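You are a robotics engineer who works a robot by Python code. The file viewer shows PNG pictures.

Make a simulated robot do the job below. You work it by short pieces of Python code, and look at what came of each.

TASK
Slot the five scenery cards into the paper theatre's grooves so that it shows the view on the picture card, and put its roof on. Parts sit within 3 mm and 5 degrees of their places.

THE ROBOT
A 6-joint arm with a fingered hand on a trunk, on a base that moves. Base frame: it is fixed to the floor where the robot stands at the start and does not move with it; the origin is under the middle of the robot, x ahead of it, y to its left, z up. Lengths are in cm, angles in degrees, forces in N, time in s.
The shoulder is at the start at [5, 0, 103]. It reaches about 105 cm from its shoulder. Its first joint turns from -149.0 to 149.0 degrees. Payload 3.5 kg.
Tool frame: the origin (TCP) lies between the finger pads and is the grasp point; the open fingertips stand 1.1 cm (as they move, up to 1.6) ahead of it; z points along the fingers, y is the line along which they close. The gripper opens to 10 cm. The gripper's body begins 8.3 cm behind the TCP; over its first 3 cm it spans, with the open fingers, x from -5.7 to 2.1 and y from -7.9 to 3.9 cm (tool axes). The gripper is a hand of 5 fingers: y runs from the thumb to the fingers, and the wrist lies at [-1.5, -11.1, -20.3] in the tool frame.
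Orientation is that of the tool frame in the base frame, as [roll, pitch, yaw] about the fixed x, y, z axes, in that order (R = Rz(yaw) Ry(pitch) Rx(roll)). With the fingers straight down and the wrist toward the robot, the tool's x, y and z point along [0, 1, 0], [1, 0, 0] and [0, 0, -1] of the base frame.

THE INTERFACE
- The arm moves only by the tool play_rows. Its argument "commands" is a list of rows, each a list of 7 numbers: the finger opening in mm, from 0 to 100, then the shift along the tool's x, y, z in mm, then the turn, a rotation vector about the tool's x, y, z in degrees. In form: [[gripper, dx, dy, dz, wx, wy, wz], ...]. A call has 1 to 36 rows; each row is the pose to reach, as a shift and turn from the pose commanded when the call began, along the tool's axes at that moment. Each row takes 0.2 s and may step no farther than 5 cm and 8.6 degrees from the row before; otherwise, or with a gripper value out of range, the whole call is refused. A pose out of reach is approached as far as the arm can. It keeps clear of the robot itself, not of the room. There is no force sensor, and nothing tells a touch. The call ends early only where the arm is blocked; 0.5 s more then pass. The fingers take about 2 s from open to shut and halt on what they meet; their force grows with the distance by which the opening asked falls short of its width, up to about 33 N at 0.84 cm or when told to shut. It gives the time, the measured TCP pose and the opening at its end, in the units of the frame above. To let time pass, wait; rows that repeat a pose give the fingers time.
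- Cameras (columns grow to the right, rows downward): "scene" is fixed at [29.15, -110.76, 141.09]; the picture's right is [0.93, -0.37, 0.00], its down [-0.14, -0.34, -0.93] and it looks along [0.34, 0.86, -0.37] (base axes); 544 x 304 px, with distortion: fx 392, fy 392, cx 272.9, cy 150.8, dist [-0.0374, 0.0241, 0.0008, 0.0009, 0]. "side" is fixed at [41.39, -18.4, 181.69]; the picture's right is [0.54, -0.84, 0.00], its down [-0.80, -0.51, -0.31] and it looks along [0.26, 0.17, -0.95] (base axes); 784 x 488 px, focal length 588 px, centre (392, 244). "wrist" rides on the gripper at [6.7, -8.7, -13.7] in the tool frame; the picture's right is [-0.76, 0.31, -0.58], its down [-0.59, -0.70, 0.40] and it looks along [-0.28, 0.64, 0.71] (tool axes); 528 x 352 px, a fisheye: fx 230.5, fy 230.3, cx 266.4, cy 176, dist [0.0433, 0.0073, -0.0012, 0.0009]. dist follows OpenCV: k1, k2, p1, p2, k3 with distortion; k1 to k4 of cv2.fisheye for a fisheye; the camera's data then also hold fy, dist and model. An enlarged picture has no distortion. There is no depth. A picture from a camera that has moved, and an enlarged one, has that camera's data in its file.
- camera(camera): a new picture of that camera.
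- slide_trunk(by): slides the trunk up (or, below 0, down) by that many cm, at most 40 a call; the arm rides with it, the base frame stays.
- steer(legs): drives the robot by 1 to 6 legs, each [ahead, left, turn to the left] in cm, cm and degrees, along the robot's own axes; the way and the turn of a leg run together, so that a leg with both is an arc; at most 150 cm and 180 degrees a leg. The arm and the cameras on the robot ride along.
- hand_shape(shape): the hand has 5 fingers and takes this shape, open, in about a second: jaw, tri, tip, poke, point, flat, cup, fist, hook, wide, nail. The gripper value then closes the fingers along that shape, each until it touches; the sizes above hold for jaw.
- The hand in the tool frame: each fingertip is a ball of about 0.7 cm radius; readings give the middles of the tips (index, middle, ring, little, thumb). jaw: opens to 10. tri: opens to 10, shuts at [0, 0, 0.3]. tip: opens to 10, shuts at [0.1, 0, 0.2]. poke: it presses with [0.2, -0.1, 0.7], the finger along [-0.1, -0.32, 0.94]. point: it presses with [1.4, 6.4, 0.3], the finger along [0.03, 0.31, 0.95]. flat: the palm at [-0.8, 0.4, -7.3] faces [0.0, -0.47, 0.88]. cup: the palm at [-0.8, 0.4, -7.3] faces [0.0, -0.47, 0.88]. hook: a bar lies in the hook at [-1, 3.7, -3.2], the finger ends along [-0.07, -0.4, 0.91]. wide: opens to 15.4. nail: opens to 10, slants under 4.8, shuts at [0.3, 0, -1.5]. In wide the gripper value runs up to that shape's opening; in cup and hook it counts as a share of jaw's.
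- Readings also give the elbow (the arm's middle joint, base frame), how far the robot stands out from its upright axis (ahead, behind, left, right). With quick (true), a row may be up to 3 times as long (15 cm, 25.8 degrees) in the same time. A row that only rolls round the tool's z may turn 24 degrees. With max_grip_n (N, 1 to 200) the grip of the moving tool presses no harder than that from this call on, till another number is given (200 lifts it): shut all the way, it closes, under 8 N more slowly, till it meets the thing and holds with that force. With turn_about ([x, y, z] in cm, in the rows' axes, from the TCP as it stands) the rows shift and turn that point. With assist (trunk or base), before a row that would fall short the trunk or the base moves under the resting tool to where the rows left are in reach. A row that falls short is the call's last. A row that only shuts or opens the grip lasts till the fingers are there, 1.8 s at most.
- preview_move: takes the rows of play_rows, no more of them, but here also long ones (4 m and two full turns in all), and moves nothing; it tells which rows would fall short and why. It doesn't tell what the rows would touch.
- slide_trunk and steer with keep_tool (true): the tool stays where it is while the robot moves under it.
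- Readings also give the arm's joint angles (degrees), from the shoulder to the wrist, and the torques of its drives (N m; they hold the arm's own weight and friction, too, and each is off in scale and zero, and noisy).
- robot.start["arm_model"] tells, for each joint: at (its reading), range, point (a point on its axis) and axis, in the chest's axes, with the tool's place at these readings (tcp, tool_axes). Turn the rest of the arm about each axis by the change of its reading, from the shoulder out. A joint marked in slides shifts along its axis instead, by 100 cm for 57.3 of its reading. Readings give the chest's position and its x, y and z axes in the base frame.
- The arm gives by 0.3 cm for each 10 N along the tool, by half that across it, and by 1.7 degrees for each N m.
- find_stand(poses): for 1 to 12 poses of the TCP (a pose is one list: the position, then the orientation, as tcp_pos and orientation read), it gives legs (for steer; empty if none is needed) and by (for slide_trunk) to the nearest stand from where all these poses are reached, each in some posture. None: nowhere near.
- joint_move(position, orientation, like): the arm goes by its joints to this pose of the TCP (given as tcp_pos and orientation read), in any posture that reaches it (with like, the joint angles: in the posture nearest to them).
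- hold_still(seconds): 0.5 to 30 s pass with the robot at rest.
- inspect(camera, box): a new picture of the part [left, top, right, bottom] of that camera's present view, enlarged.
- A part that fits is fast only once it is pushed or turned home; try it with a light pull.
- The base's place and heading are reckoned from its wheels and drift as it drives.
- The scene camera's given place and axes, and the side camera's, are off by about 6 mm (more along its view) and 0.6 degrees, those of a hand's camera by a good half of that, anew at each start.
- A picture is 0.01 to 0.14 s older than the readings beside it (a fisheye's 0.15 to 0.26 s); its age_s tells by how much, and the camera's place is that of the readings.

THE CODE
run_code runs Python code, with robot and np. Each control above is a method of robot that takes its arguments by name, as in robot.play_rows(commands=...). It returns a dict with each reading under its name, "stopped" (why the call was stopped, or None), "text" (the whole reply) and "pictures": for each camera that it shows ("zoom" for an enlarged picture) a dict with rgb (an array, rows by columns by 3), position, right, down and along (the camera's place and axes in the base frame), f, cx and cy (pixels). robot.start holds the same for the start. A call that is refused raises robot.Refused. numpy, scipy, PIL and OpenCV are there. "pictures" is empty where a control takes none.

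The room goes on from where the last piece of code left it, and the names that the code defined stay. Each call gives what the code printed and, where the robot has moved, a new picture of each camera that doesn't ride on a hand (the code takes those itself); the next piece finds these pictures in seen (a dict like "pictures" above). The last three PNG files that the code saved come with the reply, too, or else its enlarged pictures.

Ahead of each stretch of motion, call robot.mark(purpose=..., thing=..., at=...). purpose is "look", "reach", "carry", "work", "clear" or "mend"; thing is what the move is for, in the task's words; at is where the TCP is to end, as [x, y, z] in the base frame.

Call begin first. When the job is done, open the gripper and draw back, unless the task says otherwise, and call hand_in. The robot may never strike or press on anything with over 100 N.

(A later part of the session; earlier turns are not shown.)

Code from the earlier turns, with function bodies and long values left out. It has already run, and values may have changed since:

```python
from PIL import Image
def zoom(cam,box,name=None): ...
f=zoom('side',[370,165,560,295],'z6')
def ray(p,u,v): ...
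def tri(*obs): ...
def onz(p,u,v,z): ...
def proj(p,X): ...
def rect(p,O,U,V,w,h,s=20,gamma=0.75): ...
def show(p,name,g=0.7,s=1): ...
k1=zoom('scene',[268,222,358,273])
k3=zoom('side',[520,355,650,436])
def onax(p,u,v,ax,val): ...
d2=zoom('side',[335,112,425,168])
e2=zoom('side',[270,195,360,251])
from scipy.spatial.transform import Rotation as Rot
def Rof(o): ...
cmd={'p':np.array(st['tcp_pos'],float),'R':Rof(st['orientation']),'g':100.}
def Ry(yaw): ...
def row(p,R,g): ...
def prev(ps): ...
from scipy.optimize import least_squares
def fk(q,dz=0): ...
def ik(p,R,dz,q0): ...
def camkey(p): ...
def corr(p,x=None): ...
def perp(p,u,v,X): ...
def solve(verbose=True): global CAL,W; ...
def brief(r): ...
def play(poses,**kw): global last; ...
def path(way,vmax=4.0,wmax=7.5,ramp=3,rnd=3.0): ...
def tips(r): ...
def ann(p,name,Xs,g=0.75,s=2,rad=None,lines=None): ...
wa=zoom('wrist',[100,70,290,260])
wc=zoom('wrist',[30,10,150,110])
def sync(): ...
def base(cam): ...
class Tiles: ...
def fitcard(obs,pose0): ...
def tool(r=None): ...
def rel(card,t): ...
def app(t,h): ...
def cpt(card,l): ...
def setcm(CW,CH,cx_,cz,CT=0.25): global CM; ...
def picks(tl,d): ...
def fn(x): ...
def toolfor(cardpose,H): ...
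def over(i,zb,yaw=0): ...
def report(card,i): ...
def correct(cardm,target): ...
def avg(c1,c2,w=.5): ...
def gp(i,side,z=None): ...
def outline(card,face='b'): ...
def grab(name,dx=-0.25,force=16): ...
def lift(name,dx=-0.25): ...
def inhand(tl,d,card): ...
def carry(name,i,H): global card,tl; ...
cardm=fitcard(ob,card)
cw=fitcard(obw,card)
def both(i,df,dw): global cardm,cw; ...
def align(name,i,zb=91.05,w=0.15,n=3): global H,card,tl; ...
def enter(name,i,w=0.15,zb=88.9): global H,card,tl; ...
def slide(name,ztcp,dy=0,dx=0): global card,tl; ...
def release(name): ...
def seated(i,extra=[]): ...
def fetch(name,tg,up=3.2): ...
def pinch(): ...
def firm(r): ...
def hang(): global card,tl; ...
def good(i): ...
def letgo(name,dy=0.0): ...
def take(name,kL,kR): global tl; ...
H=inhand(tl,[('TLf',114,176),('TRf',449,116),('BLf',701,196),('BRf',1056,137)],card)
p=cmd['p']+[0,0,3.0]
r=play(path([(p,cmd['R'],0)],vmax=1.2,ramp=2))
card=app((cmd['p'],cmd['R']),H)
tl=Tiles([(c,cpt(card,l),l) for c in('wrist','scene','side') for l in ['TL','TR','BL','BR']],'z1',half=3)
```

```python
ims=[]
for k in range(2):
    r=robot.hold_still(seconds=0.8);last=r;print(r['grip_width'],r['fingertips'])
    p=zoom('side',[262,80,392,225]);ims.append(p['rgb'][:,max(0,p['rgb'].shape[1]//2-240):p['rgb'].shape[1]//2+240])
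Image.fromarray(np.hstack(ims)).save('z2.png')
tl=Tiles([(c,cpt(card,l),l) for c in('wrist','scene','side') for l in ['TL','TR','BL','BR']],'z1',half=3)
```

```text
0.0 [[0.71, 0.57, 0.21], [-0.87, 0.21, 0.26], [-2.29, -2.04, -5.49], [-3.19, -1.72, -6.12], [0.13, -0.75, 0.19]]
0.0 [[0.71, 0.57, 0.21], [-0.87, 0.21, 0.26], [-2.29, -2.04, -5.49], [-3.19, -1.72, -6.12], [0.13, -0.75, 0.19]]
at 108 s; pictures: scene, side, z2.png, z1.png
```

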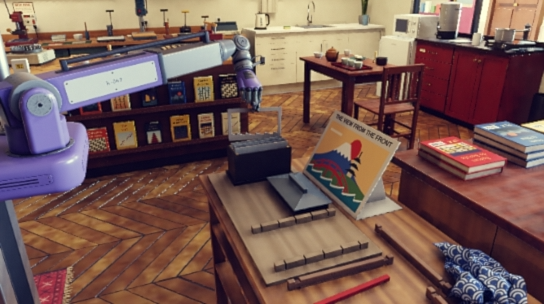

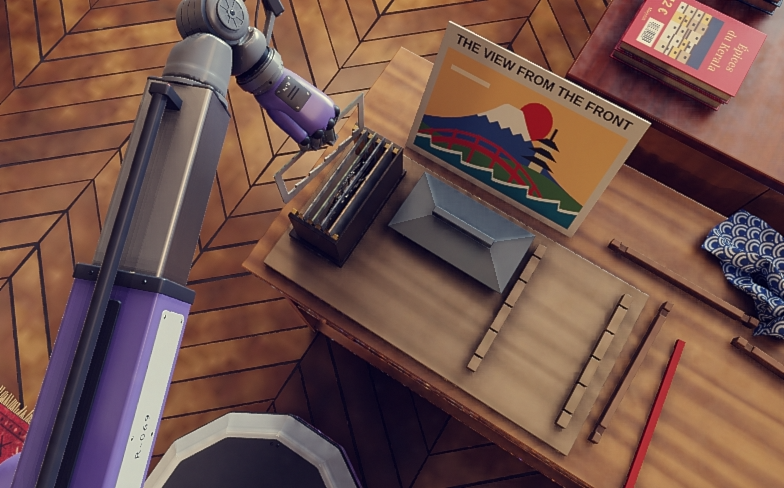

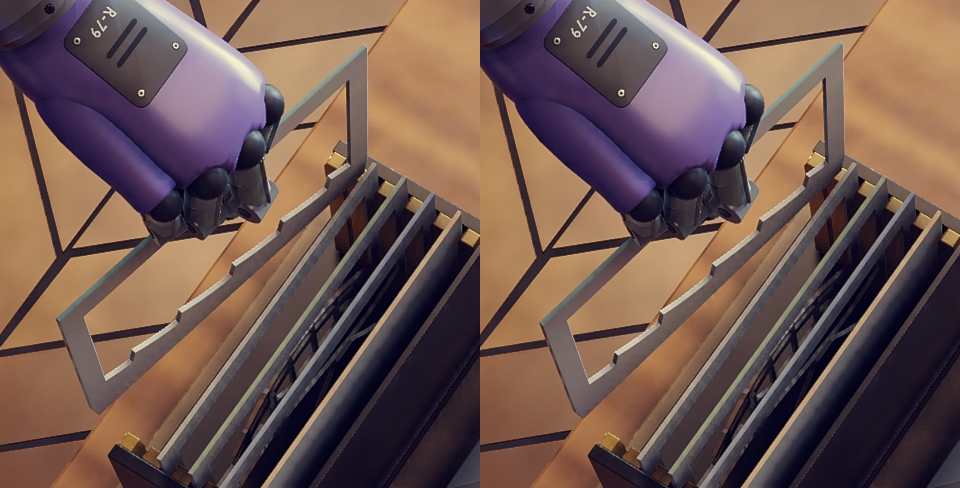

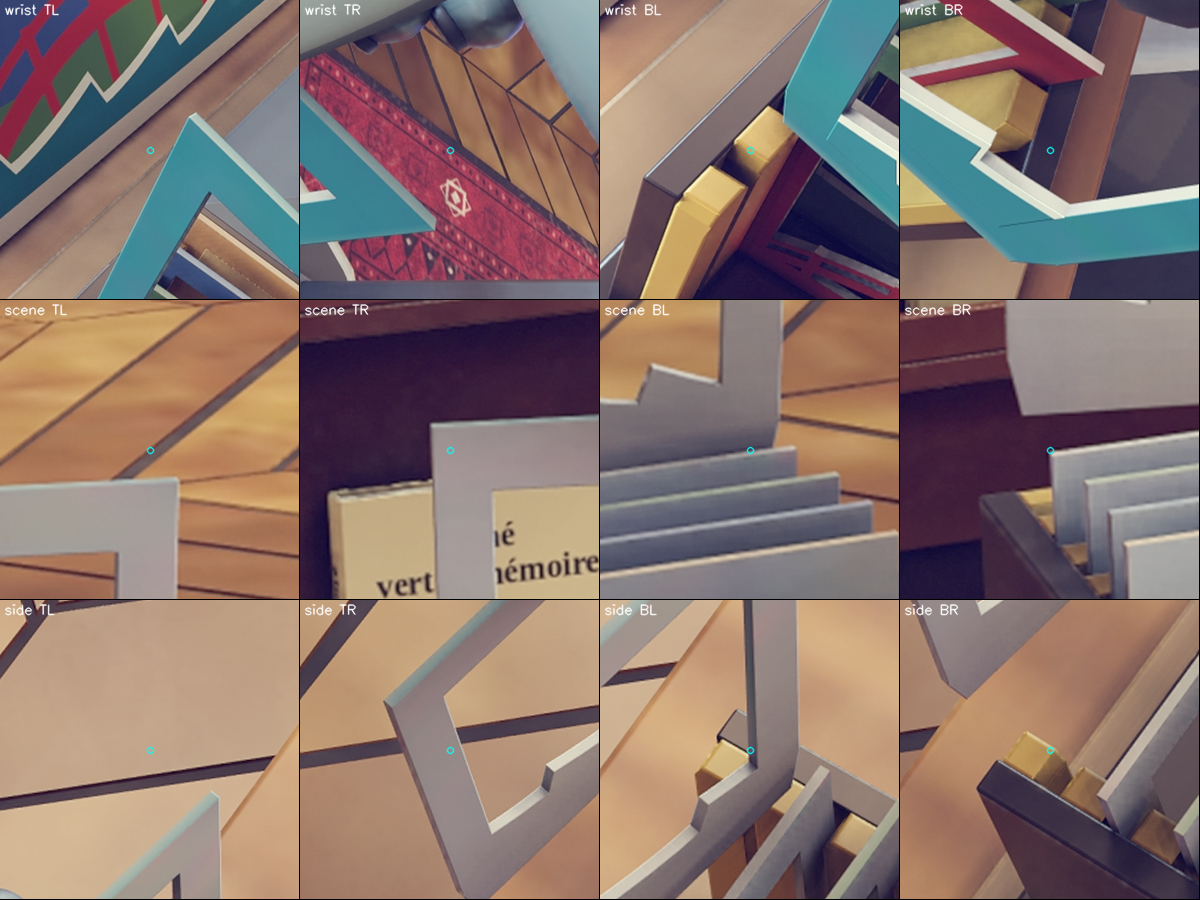

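```python
both(0,[('TLb',178,480),('TRb',433,425),('BRb',1023,415),('BLb',773,446),('TLf',212,791),('TLb',219,798),('TRf',385,702),('TRb',392,709),('BLb',793,782),('BRb',966,698)],[('TLf',189,117),('TRf',434,230),('BLf',785,121),('BRf',1009,260)])
good(0)
align('waves scenery card',0,zb=91.2,w=0.3,n=5)
```

```text
res [0.22 0.01 0.18 0.36 0.02 0.02 0.05 0.05 0.06 0.15]
TL [ 80.23  12.41 103.81]
TR [ 61.61  15.67 103.82]
BL [80.09 13.12 92.03]
BR [61.96 16.29 92.04]
bottom mid err [0.02 0.56 1.36] rot [ 3.27 -0.24 -9.91]
in hand [-0.09  0.1  -0.79] [ 4.04  0.01 11.51]
res [0.01 0.01 0.01 0.01]
TL [ 80.48  12.5  103.39]
TR [ 61.87  15.73 103.75]
BL [80.09 13.03 91.6 ]
BR [61.97 16.19 91.96]
bottom mid err [0.03 0.47 1.1 ] rot [ 2.34  0.9  -9.89]
in hand [ 0.17  0.03 -0.54] [ 3.13 -1.15 11.48]
[0.02 0.56 1.36] [ 0.83 -1.22 -0.05]
in hand [ 0.01 -0.16 -0.85] [ 3.78 -0.64 11.5 ]
t 109.9 tcp [71.0, 13.93, 102.39] [176.2, 0.0, 11.5] grip 0.0 stopped None q [-23.0, 94.8, 0.0, 10.3, -40.8, -100.5, 96.1]
[[0.71, 0.57, 0.21], [-0.87, 0.21, 0.26], [-2.29, -2.04, -5.49], [-3.19, -1.72, -6.12], [-0.05, -0.68, 0.19]]
at 110 s; pictures: scene, side, z1.png
```

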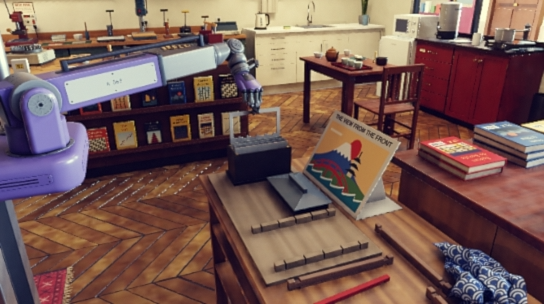

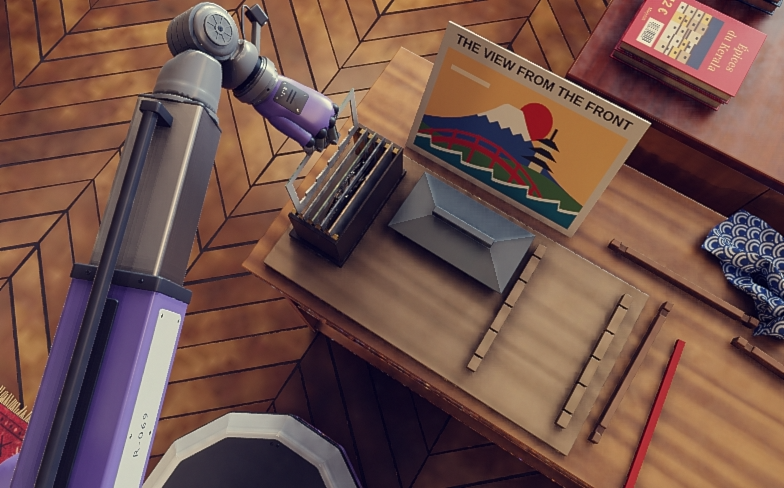

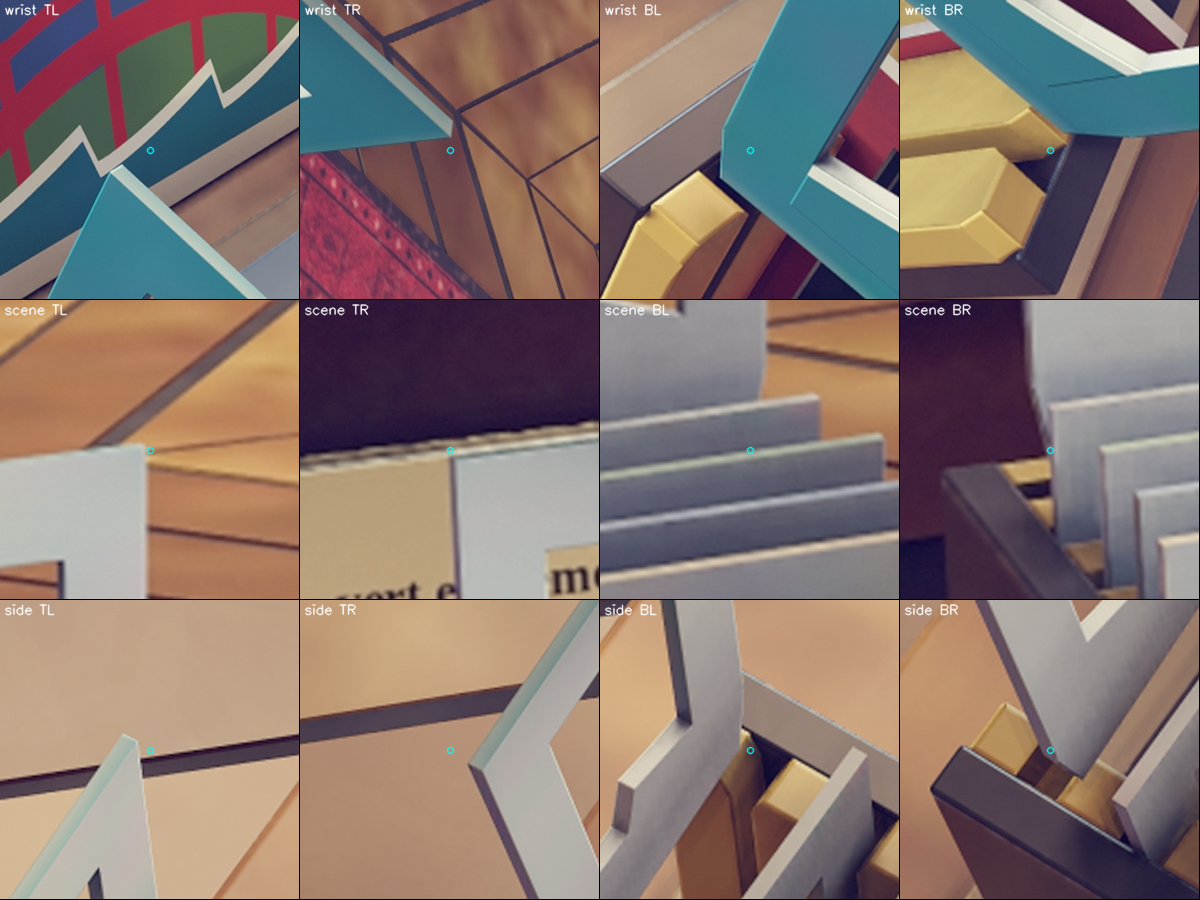

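```python
both(0,[('TLb',146,447),('TRb',455,456),('TLf',124,734),('TLb',137,741),('TRf',469,763),('TRb',482,770),('BLb',741,731),('SLb',743,678),('BRb',1083,778)],[('TLf',110,173),('TRf',451,136),('BLf',721,176),('BRf',1068,133)])
print(good(0))
```

```text
res [0.1  0.09 0.02 0.01 0.01 0.02 0.12 0.03 0.13]
TL [ 80.42  14.43 103.09]
TR [ 61.53  13.7  103.02]
BL [80.21 14.43 91.29]
BR [61.82 13.71 91.22]
bottom mid err [ 0.02 -0.07  0.57] rot [ 0.02 -0.19  2.23]
in hand [ 0.   -0.09 -0.67] [ 3.79 -0.11  9.27]
res [0.02 0.03 0.04 0.04]
TL [ 80.5   14.67 102.88]
TR [ 61.62  13.89 103.08]
BL [80.13 14.49 91.08]
BR [61.75 13.74 91.28]
bottom mid err [-0.06 -0.03  0.5 ] rot [-0.8   0.6   2.36]
in hand [ 0.13 -0.29 -0.61] [ 3.05 -0.98  9.11]
[ 0.02 -0.07  0.57] [ 0.83 -0.78 -0.13]
True
at 110 s; pictures: none, as the robot has not moved
```

```python
cm=avg(cardm,cw,0.3);H=rel(cm,(cmd['p'],cmd['R']))
H=(H[0],Rot.from_rotvec([0,0,-0.35],degrees=True).as_matrix()@H[1])
p1,R1=toolfor(over(0,91.05),H);p2,_=toolfor(over(0,89.9),H)
robot.mark(purpose='mend',thing='waves scenery card',at=list(map(float,p2)))
r=play([(p1,R1,0)]+[(p1+(p2-p1)*t,R1,0) for t in (0.15,0.6,1)]);print(r['fingertips'])
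card=app((cmd['p'],cmd['R']),H);i=0
tl=Tiles([('scene',cpt(card,l),l) for l in ['TL','TR']]+[('side',cpt(card,l),l) for l in ['TL','TR']]+[('wrist',gp(i,1),'L'),('wrist',gp(i,-1),'R'),('side',gp(i,1),'L'),('side',gp(i,-1),'R')],'z1',half=2)
```

```text
in hand [ 0.01 -0.15 -0.88] [ 3.56 -0.63  9.23]
t 111.2 tcp [70.94, 13.95, 101.62] [176.5, -0.4, 8.8] grip 0.0 stopped None q [-22.9, 94.1, 0.0, 10.6, -40.3, -101.4, 98.7]
[[0.74, 0.49, 0.25], [-0.88, 0.4, 0.29], [-2.29, -2.04, -5.49], [-3.19, -1.72, -6.12], [-0.03, -0.72, 0.18]]
at 111 s; pictures: scene, side, z1.png
```

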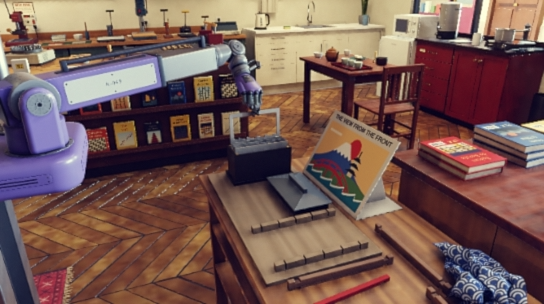

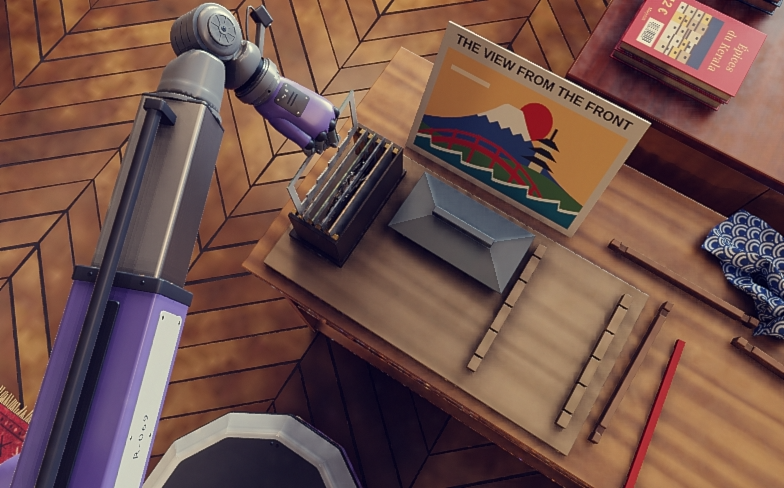

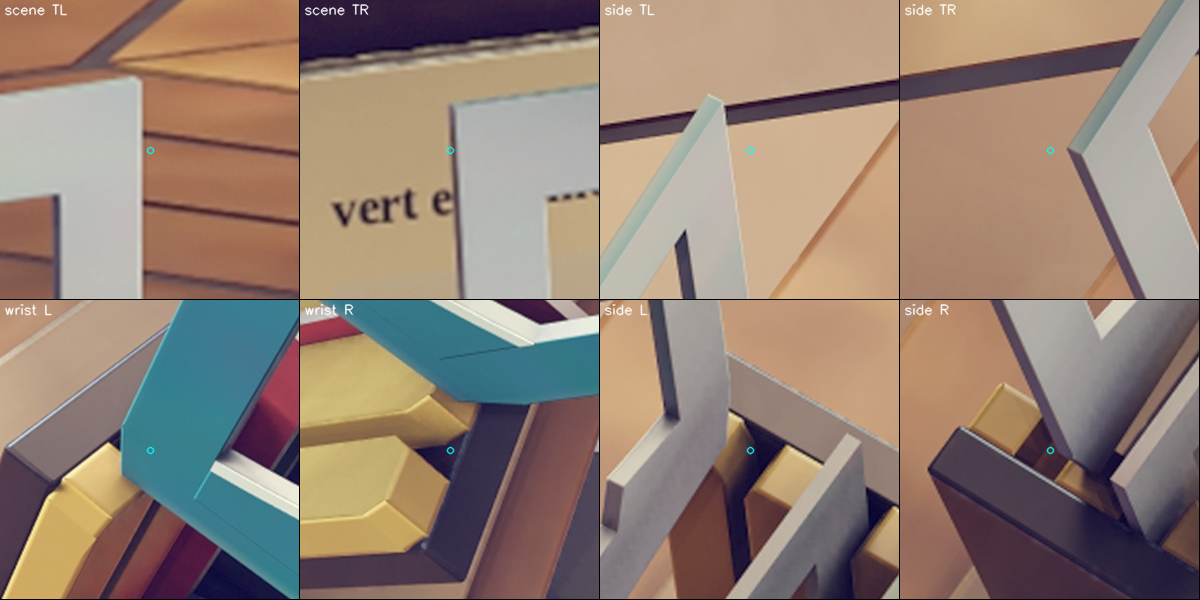

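```python
H=(H[0],Rot.from_rotvec([0,0,-3.2],degrees=True).as_matrix()@H[1])
p1,R1=toolfor(over(0,91.1),H);p0,R0=cmd['p'].copy(),cmd['R']
robot.mark(purpose='mend',thing='waves scenery card',at=list(map(float,p1)))
pm=p0+[0,0,1.2]
r=play([(p0+[0,0,.6],R0,0),(pm,R0,0),avg((pm,R0),(p1,R1),.5)+(0,),(p1,R1,0)]);print(r['fingertips'])
card=app((cmd['p'],cmd['R']),H)
ta=Tiles([('side',cpt(card,l),l) for l in ['TL','TR','BL','BR']],'z2',half=2)
r=robot.hold_still(seconds=1.5);last=r;print(r['fingertips'])
tl=Tiles([(c,cpt(card,l),l) for c in('wrist','scene','side') for l in ['TL','TR','BL','BR']],'z1',half=2)
```

```text
t 112.3 tcp [71.05, 14.1, 102.1] [176.3, -0.6, 5.6] grip 0.0 stopped None q [-23.0, 94.5, 0.0, 10.9, -40.3, -103.6, 101.2]
[[0.74, 0.49, 0.25], [-1.01, 0.26, 0.3], [-2.29, -2.04, -5.49], [-3.19, -1.72, -6.12], [0.08, -0.66, 0.16]]
[[0.74, 0.49, 0.25], [-1.01, 0.26, 0.3], [-2.29, -2.04, -5.49], [-3.19, -1.72, -6.12], [0.08, -0.66, 0.16]]
at 114 s; pictures: scene, side, z2.png, z1.png
```

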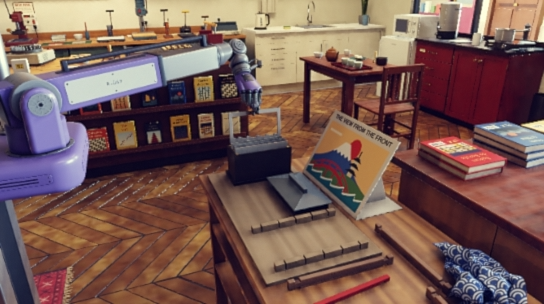

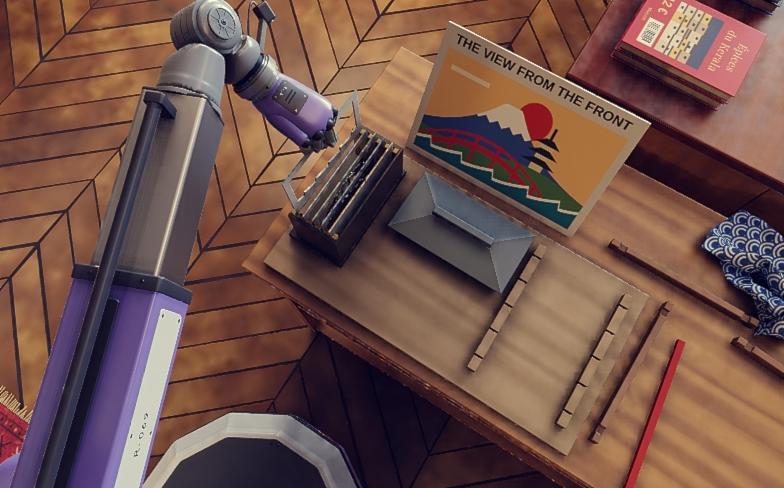

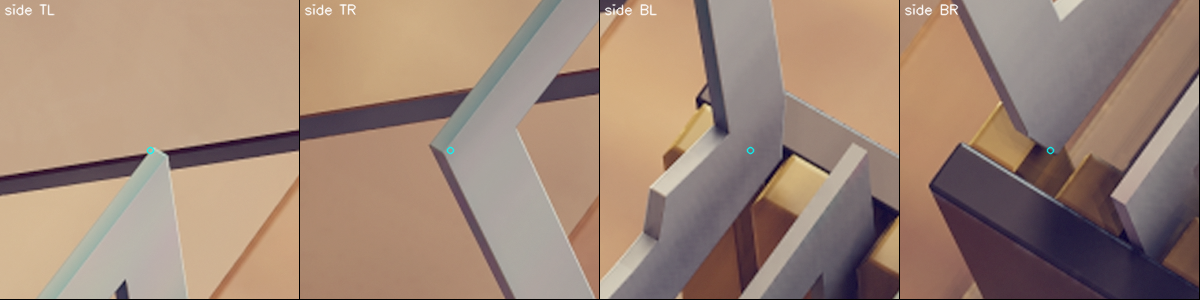

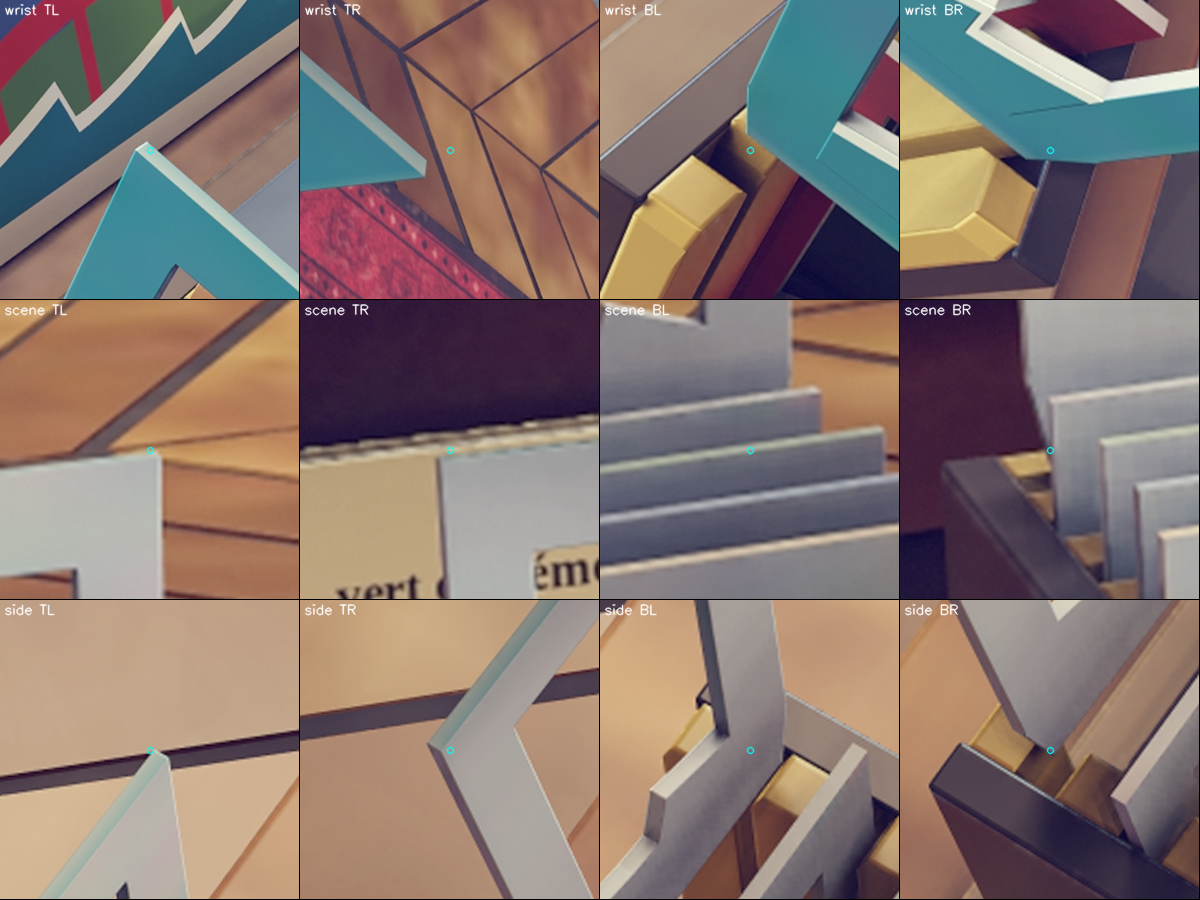

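```python
both(0,[('TLb',161,457),('TRb',441,461),('TLf',156,749),('TLb',169,757),('TRf',428,743),('TRb',441,752),('BLb',781,765),('SLb',786,708),('BRb',1050,752)],[('TLf',136,149),('TRf',425,176),('BLf',748,133),('BRf',1029,159)])
if good(0):
    cm=avg(cardm,cw,0.25);H=rel(cm,(cmd['p'],cmd['R']))
    p1,R1=toolfor(over(0,90.95),H);p2,_=toolfor(over(0,90.1),H)
    robot.mark(purpose='mend',thing='waves scenery card',at=list(map(float,p2)))
    r=play([(p1,R1,0)]+[(p1+(p2-p1)*t,R1,0) for t in (0.15,0.6,1)]);print(r['fingertips'])
    card=app((cmd['p'],cmd['R']),H);i=0
    tl=Tiles([('scene',cpt(card,l),l) for l in ['TL','TR']]+[('side',cpt(card,l),l) for l in ['TL','TR']]+[('wrist',gp(i,1),'L'),('wrist',gp(i,-1),'R'),('side',gp(i,1),'L'),('side',gp(i,-1),'R')],'z1',half=2)
```

```text
res [0.05 0.07 0.08 0.08 0.02 0.02 0.02 0.04 0.06]
TL [ 80.42  13.94 102.88]
TR [ 61.53  14.43 102.73]
BL [80.26 13.8  91.08]
BR [61.87 14.27 90.94]
bottom mid err [ 0.07 -0.11  0.33] rot [-0.72 -0.45 -1.48]
in hand [-0.05 -0.04 -0.71] [ 2.91 -0.41  7.07]
res [0.01 0.02 0.02 0.03]
TL [ 80.63  14.02 102.73]
TR [ 61.73  14.47 102.72]
BL [80.37 13.78 90.93]
BR [61.98 14.22 90.92]
bottom mid err [ 0.18 -0.14  0.25] rot [-1.19 -0.01 -1.35]
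in hand [ 0.16 -0.09 -0.63] [ 2.47 -0.87  6.92]
[ 0.07 -0.11  0.33] [ 0.47 -0.44 -0.12]
in hand [ 0.04 -0.21 -0.77] [ 2.67 -0.48  7.13]
t 115.7 tcp [70.99, 13.94, 101.26] [177.3, -0.5, 7.2] grip 0.0 stopped None q [-22.6, 94.0, 0.0, 10.6, -39.3, -101.9, 100.2]
[[0.74, 0.49, 0.25], [-1.01, 0.26, 0.3], [-2.29, -2.04, -5.49], [-3.19, -1.72, -6.12], [0.08, -0.66, 0.16]]
at 116 s; pictures: scene, side, z1.png
```

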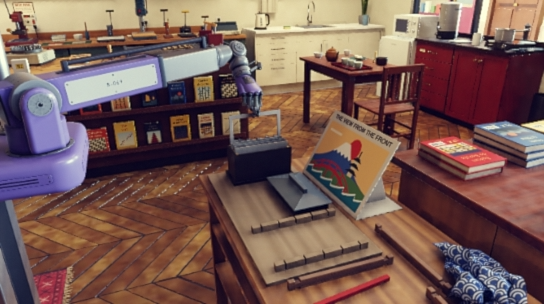

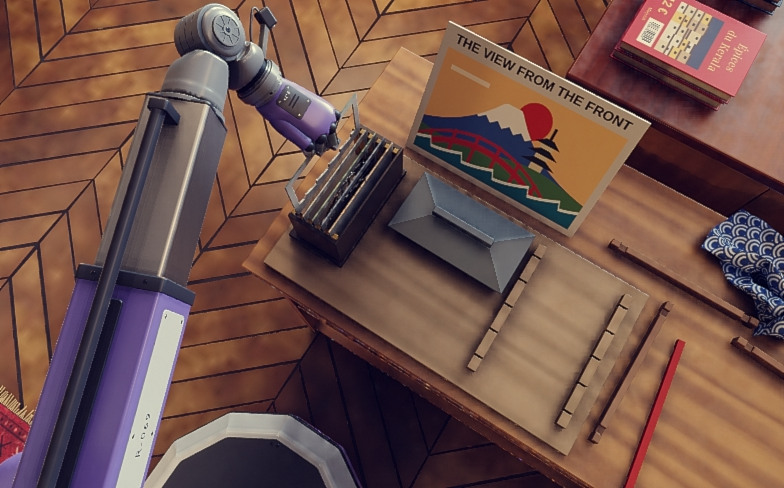

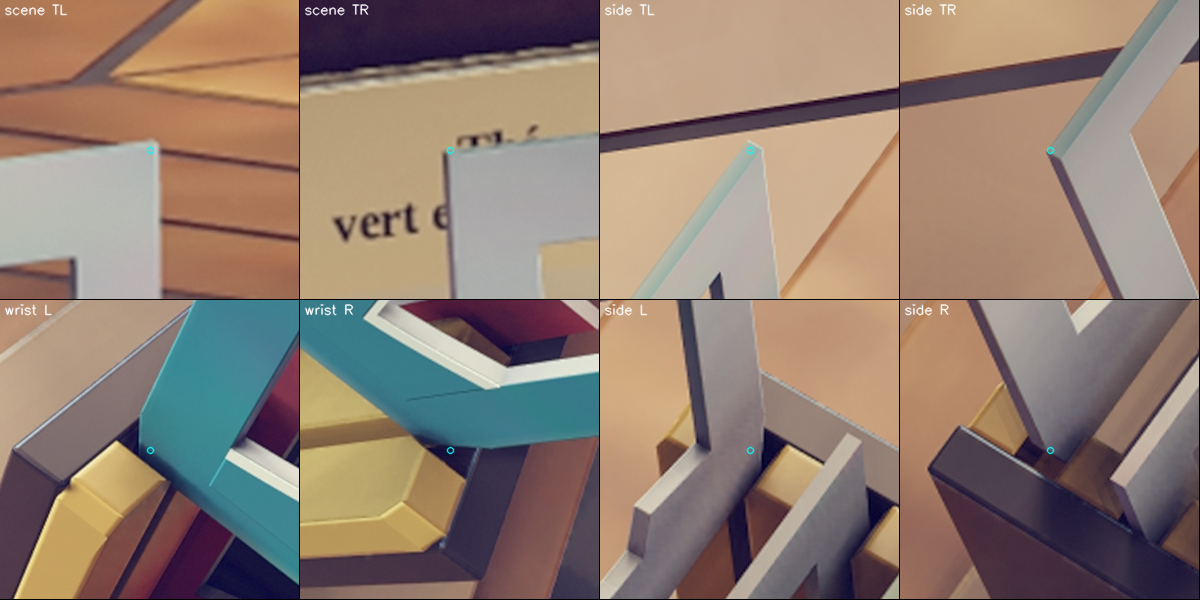

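```python
slide('waves scenery card',92.8,dy=0.0,dx=-0.03)
```

```text
t 117.7 tcp [71.03, 13.89, 93.01] [177.4, -0.6, 7.1] grip 0.0 stopped None q [-22.6, 86.8, 0.0, 10.6, -38.6, -96.3, 104.8]
[[0.74, 0.49, 0.25], [-0.87, 0.26, 0.27], [-2.29, -2.04, -5.49], [-3.19, -1.72, -6.12], [0.08, -0.66, 0.16]] [1.17, 16.18, -1.3, -2.01, -0.81, -0.05, 0.07]
at 118 s; pictures: scene, side, z1.png
```

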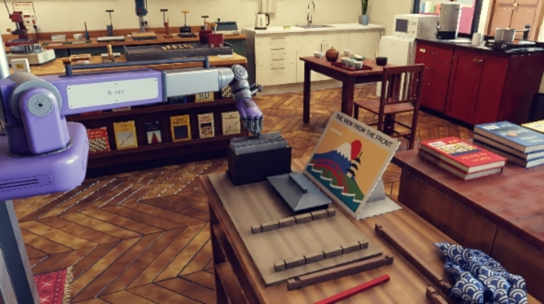

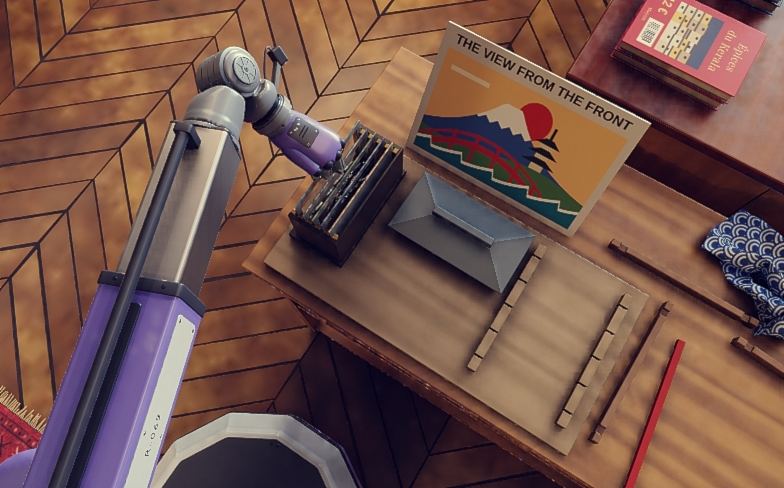

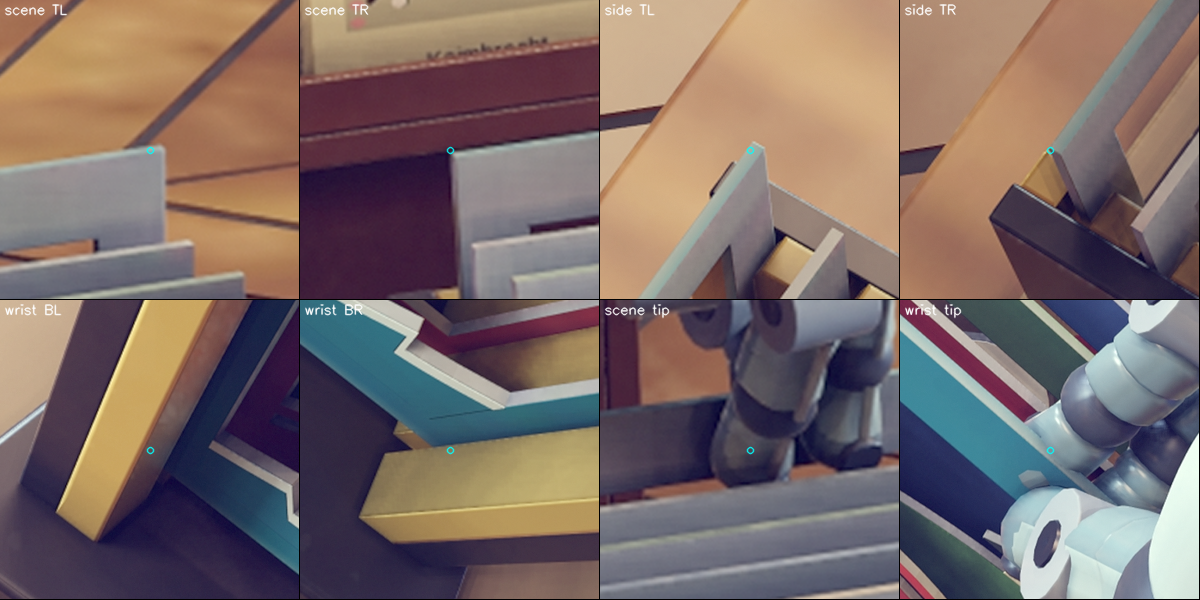

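```python
letgo('waves scenery card',dy=-0.05);tl=seated(0)
w1=base('wrist');show(w1,'z2',g=0.85,s=2)
t3=zoom('scene',[258,165,338,220]);show(t3,'z3',g=0.5,s=2)
```

```text
t 120.0 tcp [70.98, 13.79, 95.3] [177.4, -0.6, 7.1] grip 1.64 stopped None q [-22.6, 88.9, 0.0, 10.5, -38.8, -97.9, 103.5]
[[0.86, 1.46, 0.34], [-0.83, 1.59, 0.37], [-2.45, -1.55, -4.17], [-3.25, -1.6, -5.0], [0.04, -1.59, 0.28]]
at 120 s; pictures: scene, side, z1.png, z2.png, z3.png
```

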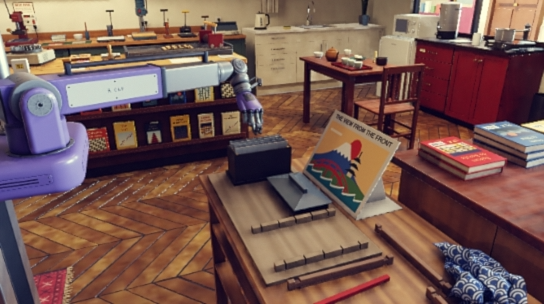

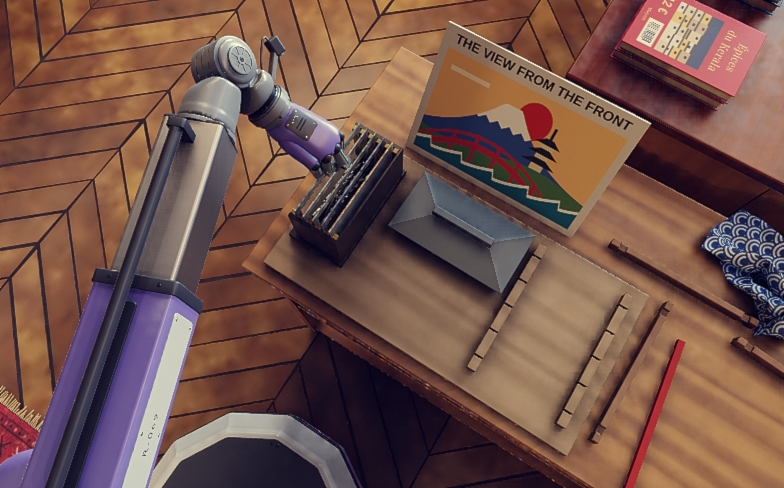

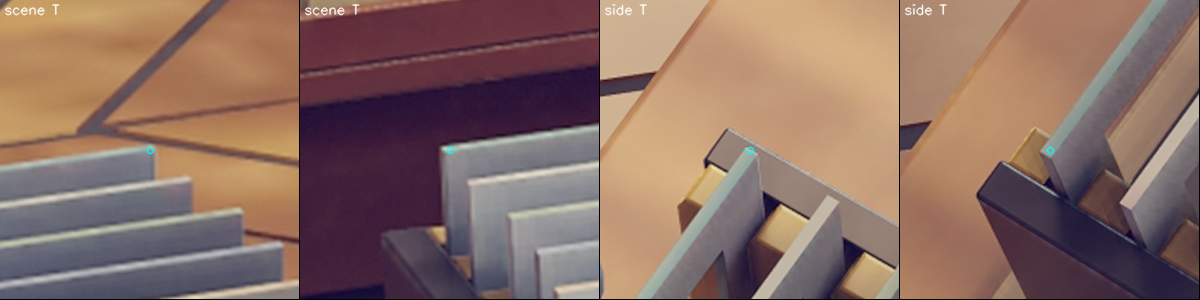

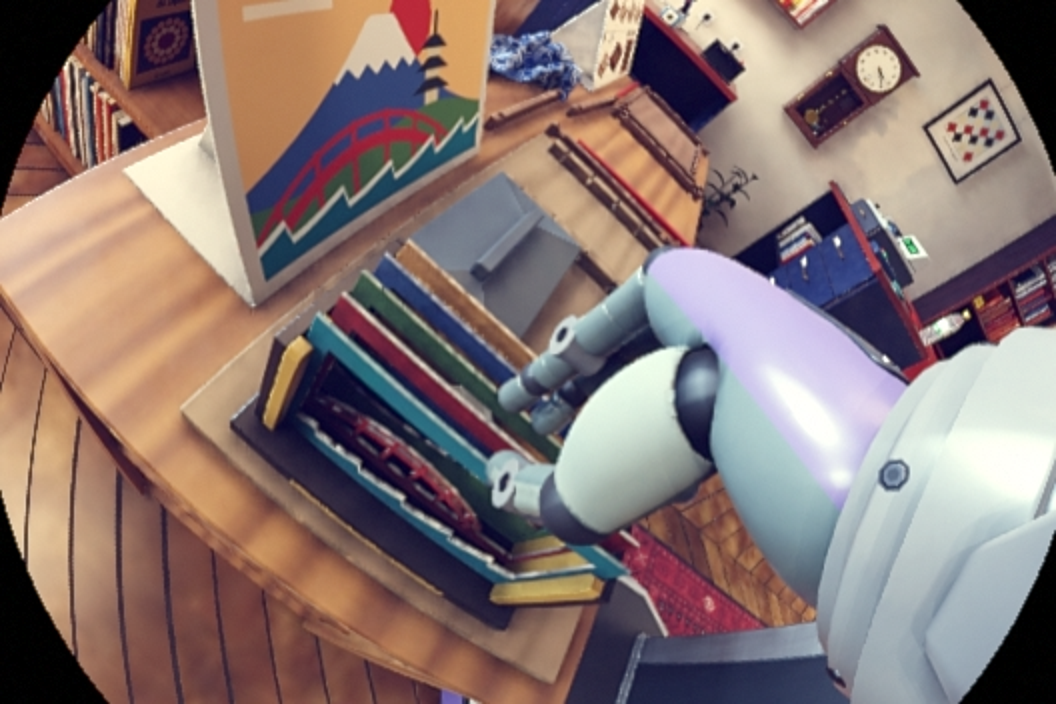

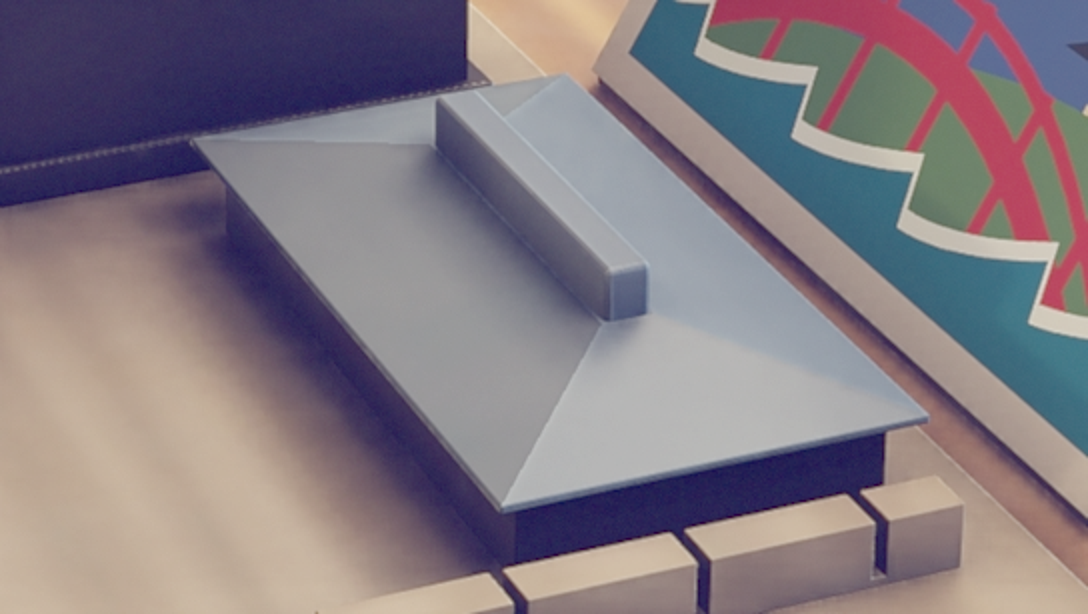

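```python
c3=corr(t3);cf=corr(f)
E={}
for k,a1,a2 in [('nl',(191,141),(104,228)),('fl',(563,74),(242,26)),('fr',(929,420),(656,267)),('nr',(502,508),(527,485))]:
    E[k],r=tri((c3,a1[0]/2,a1[1]/2),(cf,*a2));print(k,E[k],r)
for k,sx,sy,uv in [('nr',1,1,(515,540)),('fr',-1,1,(885,460)),('nl',1,-1,(227,236))]:
    s=least_squares(lambda x:proj(c3,np.array([E[k][0]+sx*x[0],E[k][1]+sy*x[0],x[1]]))[0]*2-uv,[1,80]);print(k,s.x)
print('ridge base',onax(c3,610/2,320/2,1,-15.64),onax(c3,610/2,272/2,1,-15.64),onax(c3,647/2,316/2,1,-15.64))
ca=corr(wa);print('skirt corner in wrist',onz(ca,412/2,546/2,79.3))
cc=corr(wc);print('skirt corner in wrist',onz(cc,473/2,899/2,79.3))
# theatre outline
for nm,p,pp in (('far',d2,[(81.56,16-115/80),(81.56,16-876/80)]),('near',e2,[(61.1,16-122/80),(61.1,16-882/80)])):
    for x,y in pp:
        u,v=proj(p,np.array([x,y,92.1]))[0];print(nm,onz(corr(p),u,v,90.68))
print('rail',tri((corr(k1),50,264),(corr(k3),412/1.5,662/1.5)),onax(corr(k1),50,302,1,-41.25))
```

```text
nl [70.5   1.98 82.2 ] [0.01, 0.01]
fl [83.06  1.92 82.27] [0.01, 0.01]
fr [ 83.01 -21.31  82.12] [0.06, 0.06]
nr [ 70.36 -21.31  82.23] [0.02, 0.02]
nr [ 0.79 80.65]
fr [ 0.77 80.66]
nl [ 0.84 79.17]
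ridge base [ 76.19 -15.64  83.74] [ 76.15 -15.64  85.23] [ 77.32 -15.64  83.63]
skirt corner in wrist [ 71.27 -20.54  79.3 ]
skirt corner in wrist [71.32  1.25 79.3 ]
far [81.38 15.34 90.68]
far [81.33  5.66 90.68]
near [60.6  15.38 90.68]
near [60.56  5.69 90.68]
rail (array([ 56.68, -41.16,  81.2 ]), [0.04, 0.04]) [ 56.6  -41.25  79.42]
at 120 s; pictures: none, as the robot has not moved
```

```python
q=zoom('side',[385,215,515,296]);show(q,'z1',g=0.5,s=1.5)
q=zoom('scene',[262,178,312,215]);show(q,'z2',g=0.4,s=2)
Image.fromarray((255*(np.vstack([wa['rgb'][:300]])/255.)**0.45).astype(np.uint8)).resize((1056,600),Image.BICUBIC).save('z3.png')
```

```text
at 120 s; pictures: z1.png, z2.png, z3.png
```

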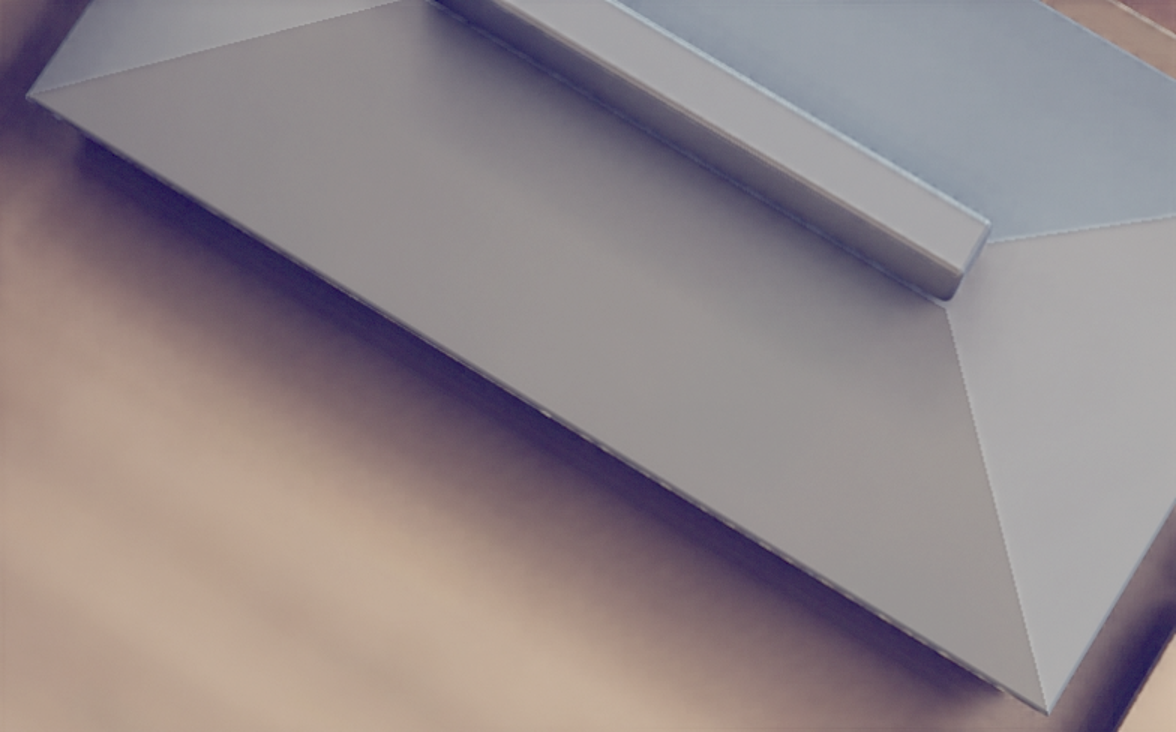

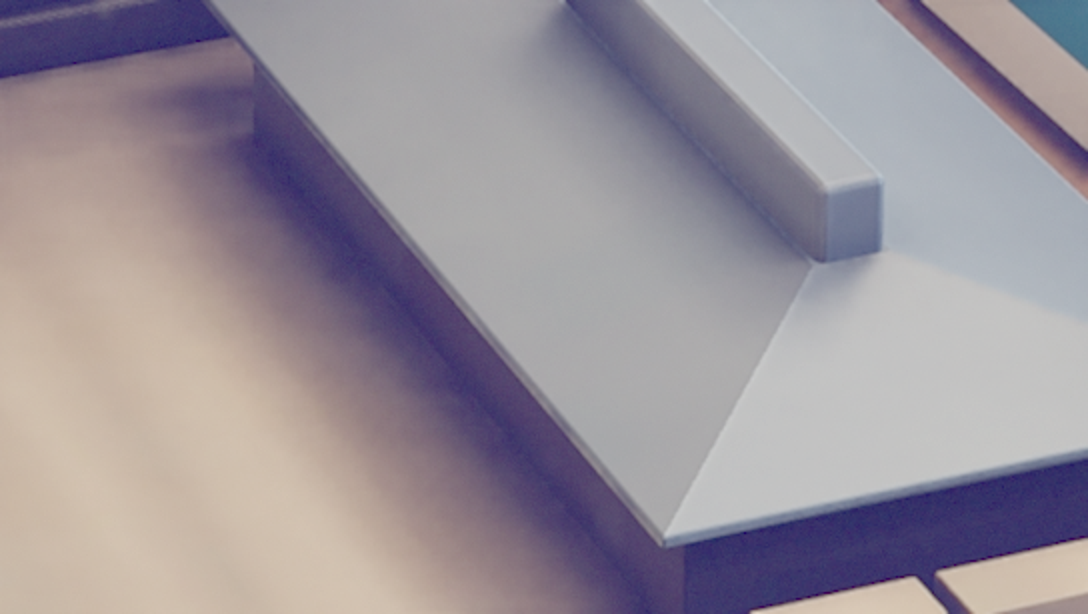

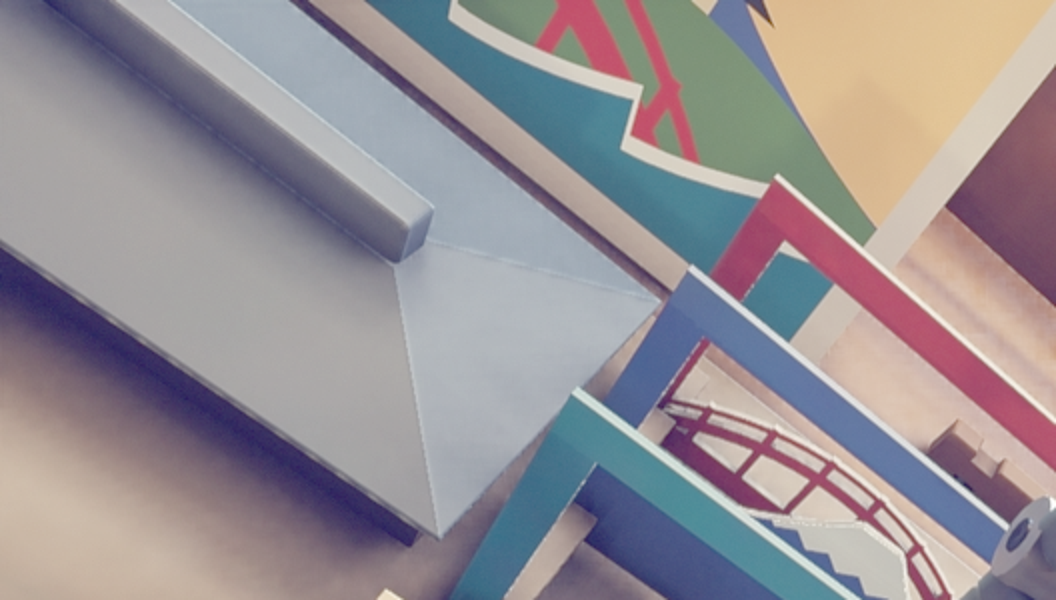

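```python
RC=np.array([76.72,-9.68,85.25])
tg=np.array([RC[0],RC[1],84.85]);Rg=Ry(89.8)
robot.mark(purpose='reach',thing='roof',at=list(map(float,tg)))
p=cmd['p'].copy()
ps=path([(p+[0.5,-2.5,2.0],cmd['R'],18),(tg+[0,0,11.5],Rg,27),(tg,Rg,27)],vmax=4.0,wmax=8.0,ramp=4,rnd=5.0)
print(len(ps),robot.preview_move(commands=[row(*p) for p in ps])['text'])
r=play(ps,max_grip_n=25);print(r['fingertips'])
T1=tips(last)
tp=Tiles([(c,RC,'grip') for c in('wrist','scene')]+[('wrist',E['nl'],'nl'),('wrist',E['fl'],'fl')],'z1',half=3.5,cols=4)
w1=base('wrist');ann(w1,'z2',list(E.values()))
```

```text
18 every row is in reach
fingertips at the last pose, as now bent (base frame): [[78.3, -8.7, 84.5], [78.4, -10.4, 84.5], [75.2, -12.0, 89.0], [75.1, -12.9, 89.9], [75.2, -9.6, 84.6]]
t 124.8 tcp [76.78, -9.55, 84.96] [-179.8, -0.1, 89.9] grip 2.32 stopped None q [10.6, 79.5, 0.0, 7.6, 9.7, -42.7, -15.4]
[[0.9, 1.99, 0.37], [-0.9, 2.04, 0.44], [-2.41, -1.73, -4.01], [-3.25, -1.6, -4.95], [0.0, -2.15, 0.22]]
at 125 s; pictures: scene, side, z1.png, z2.png
```

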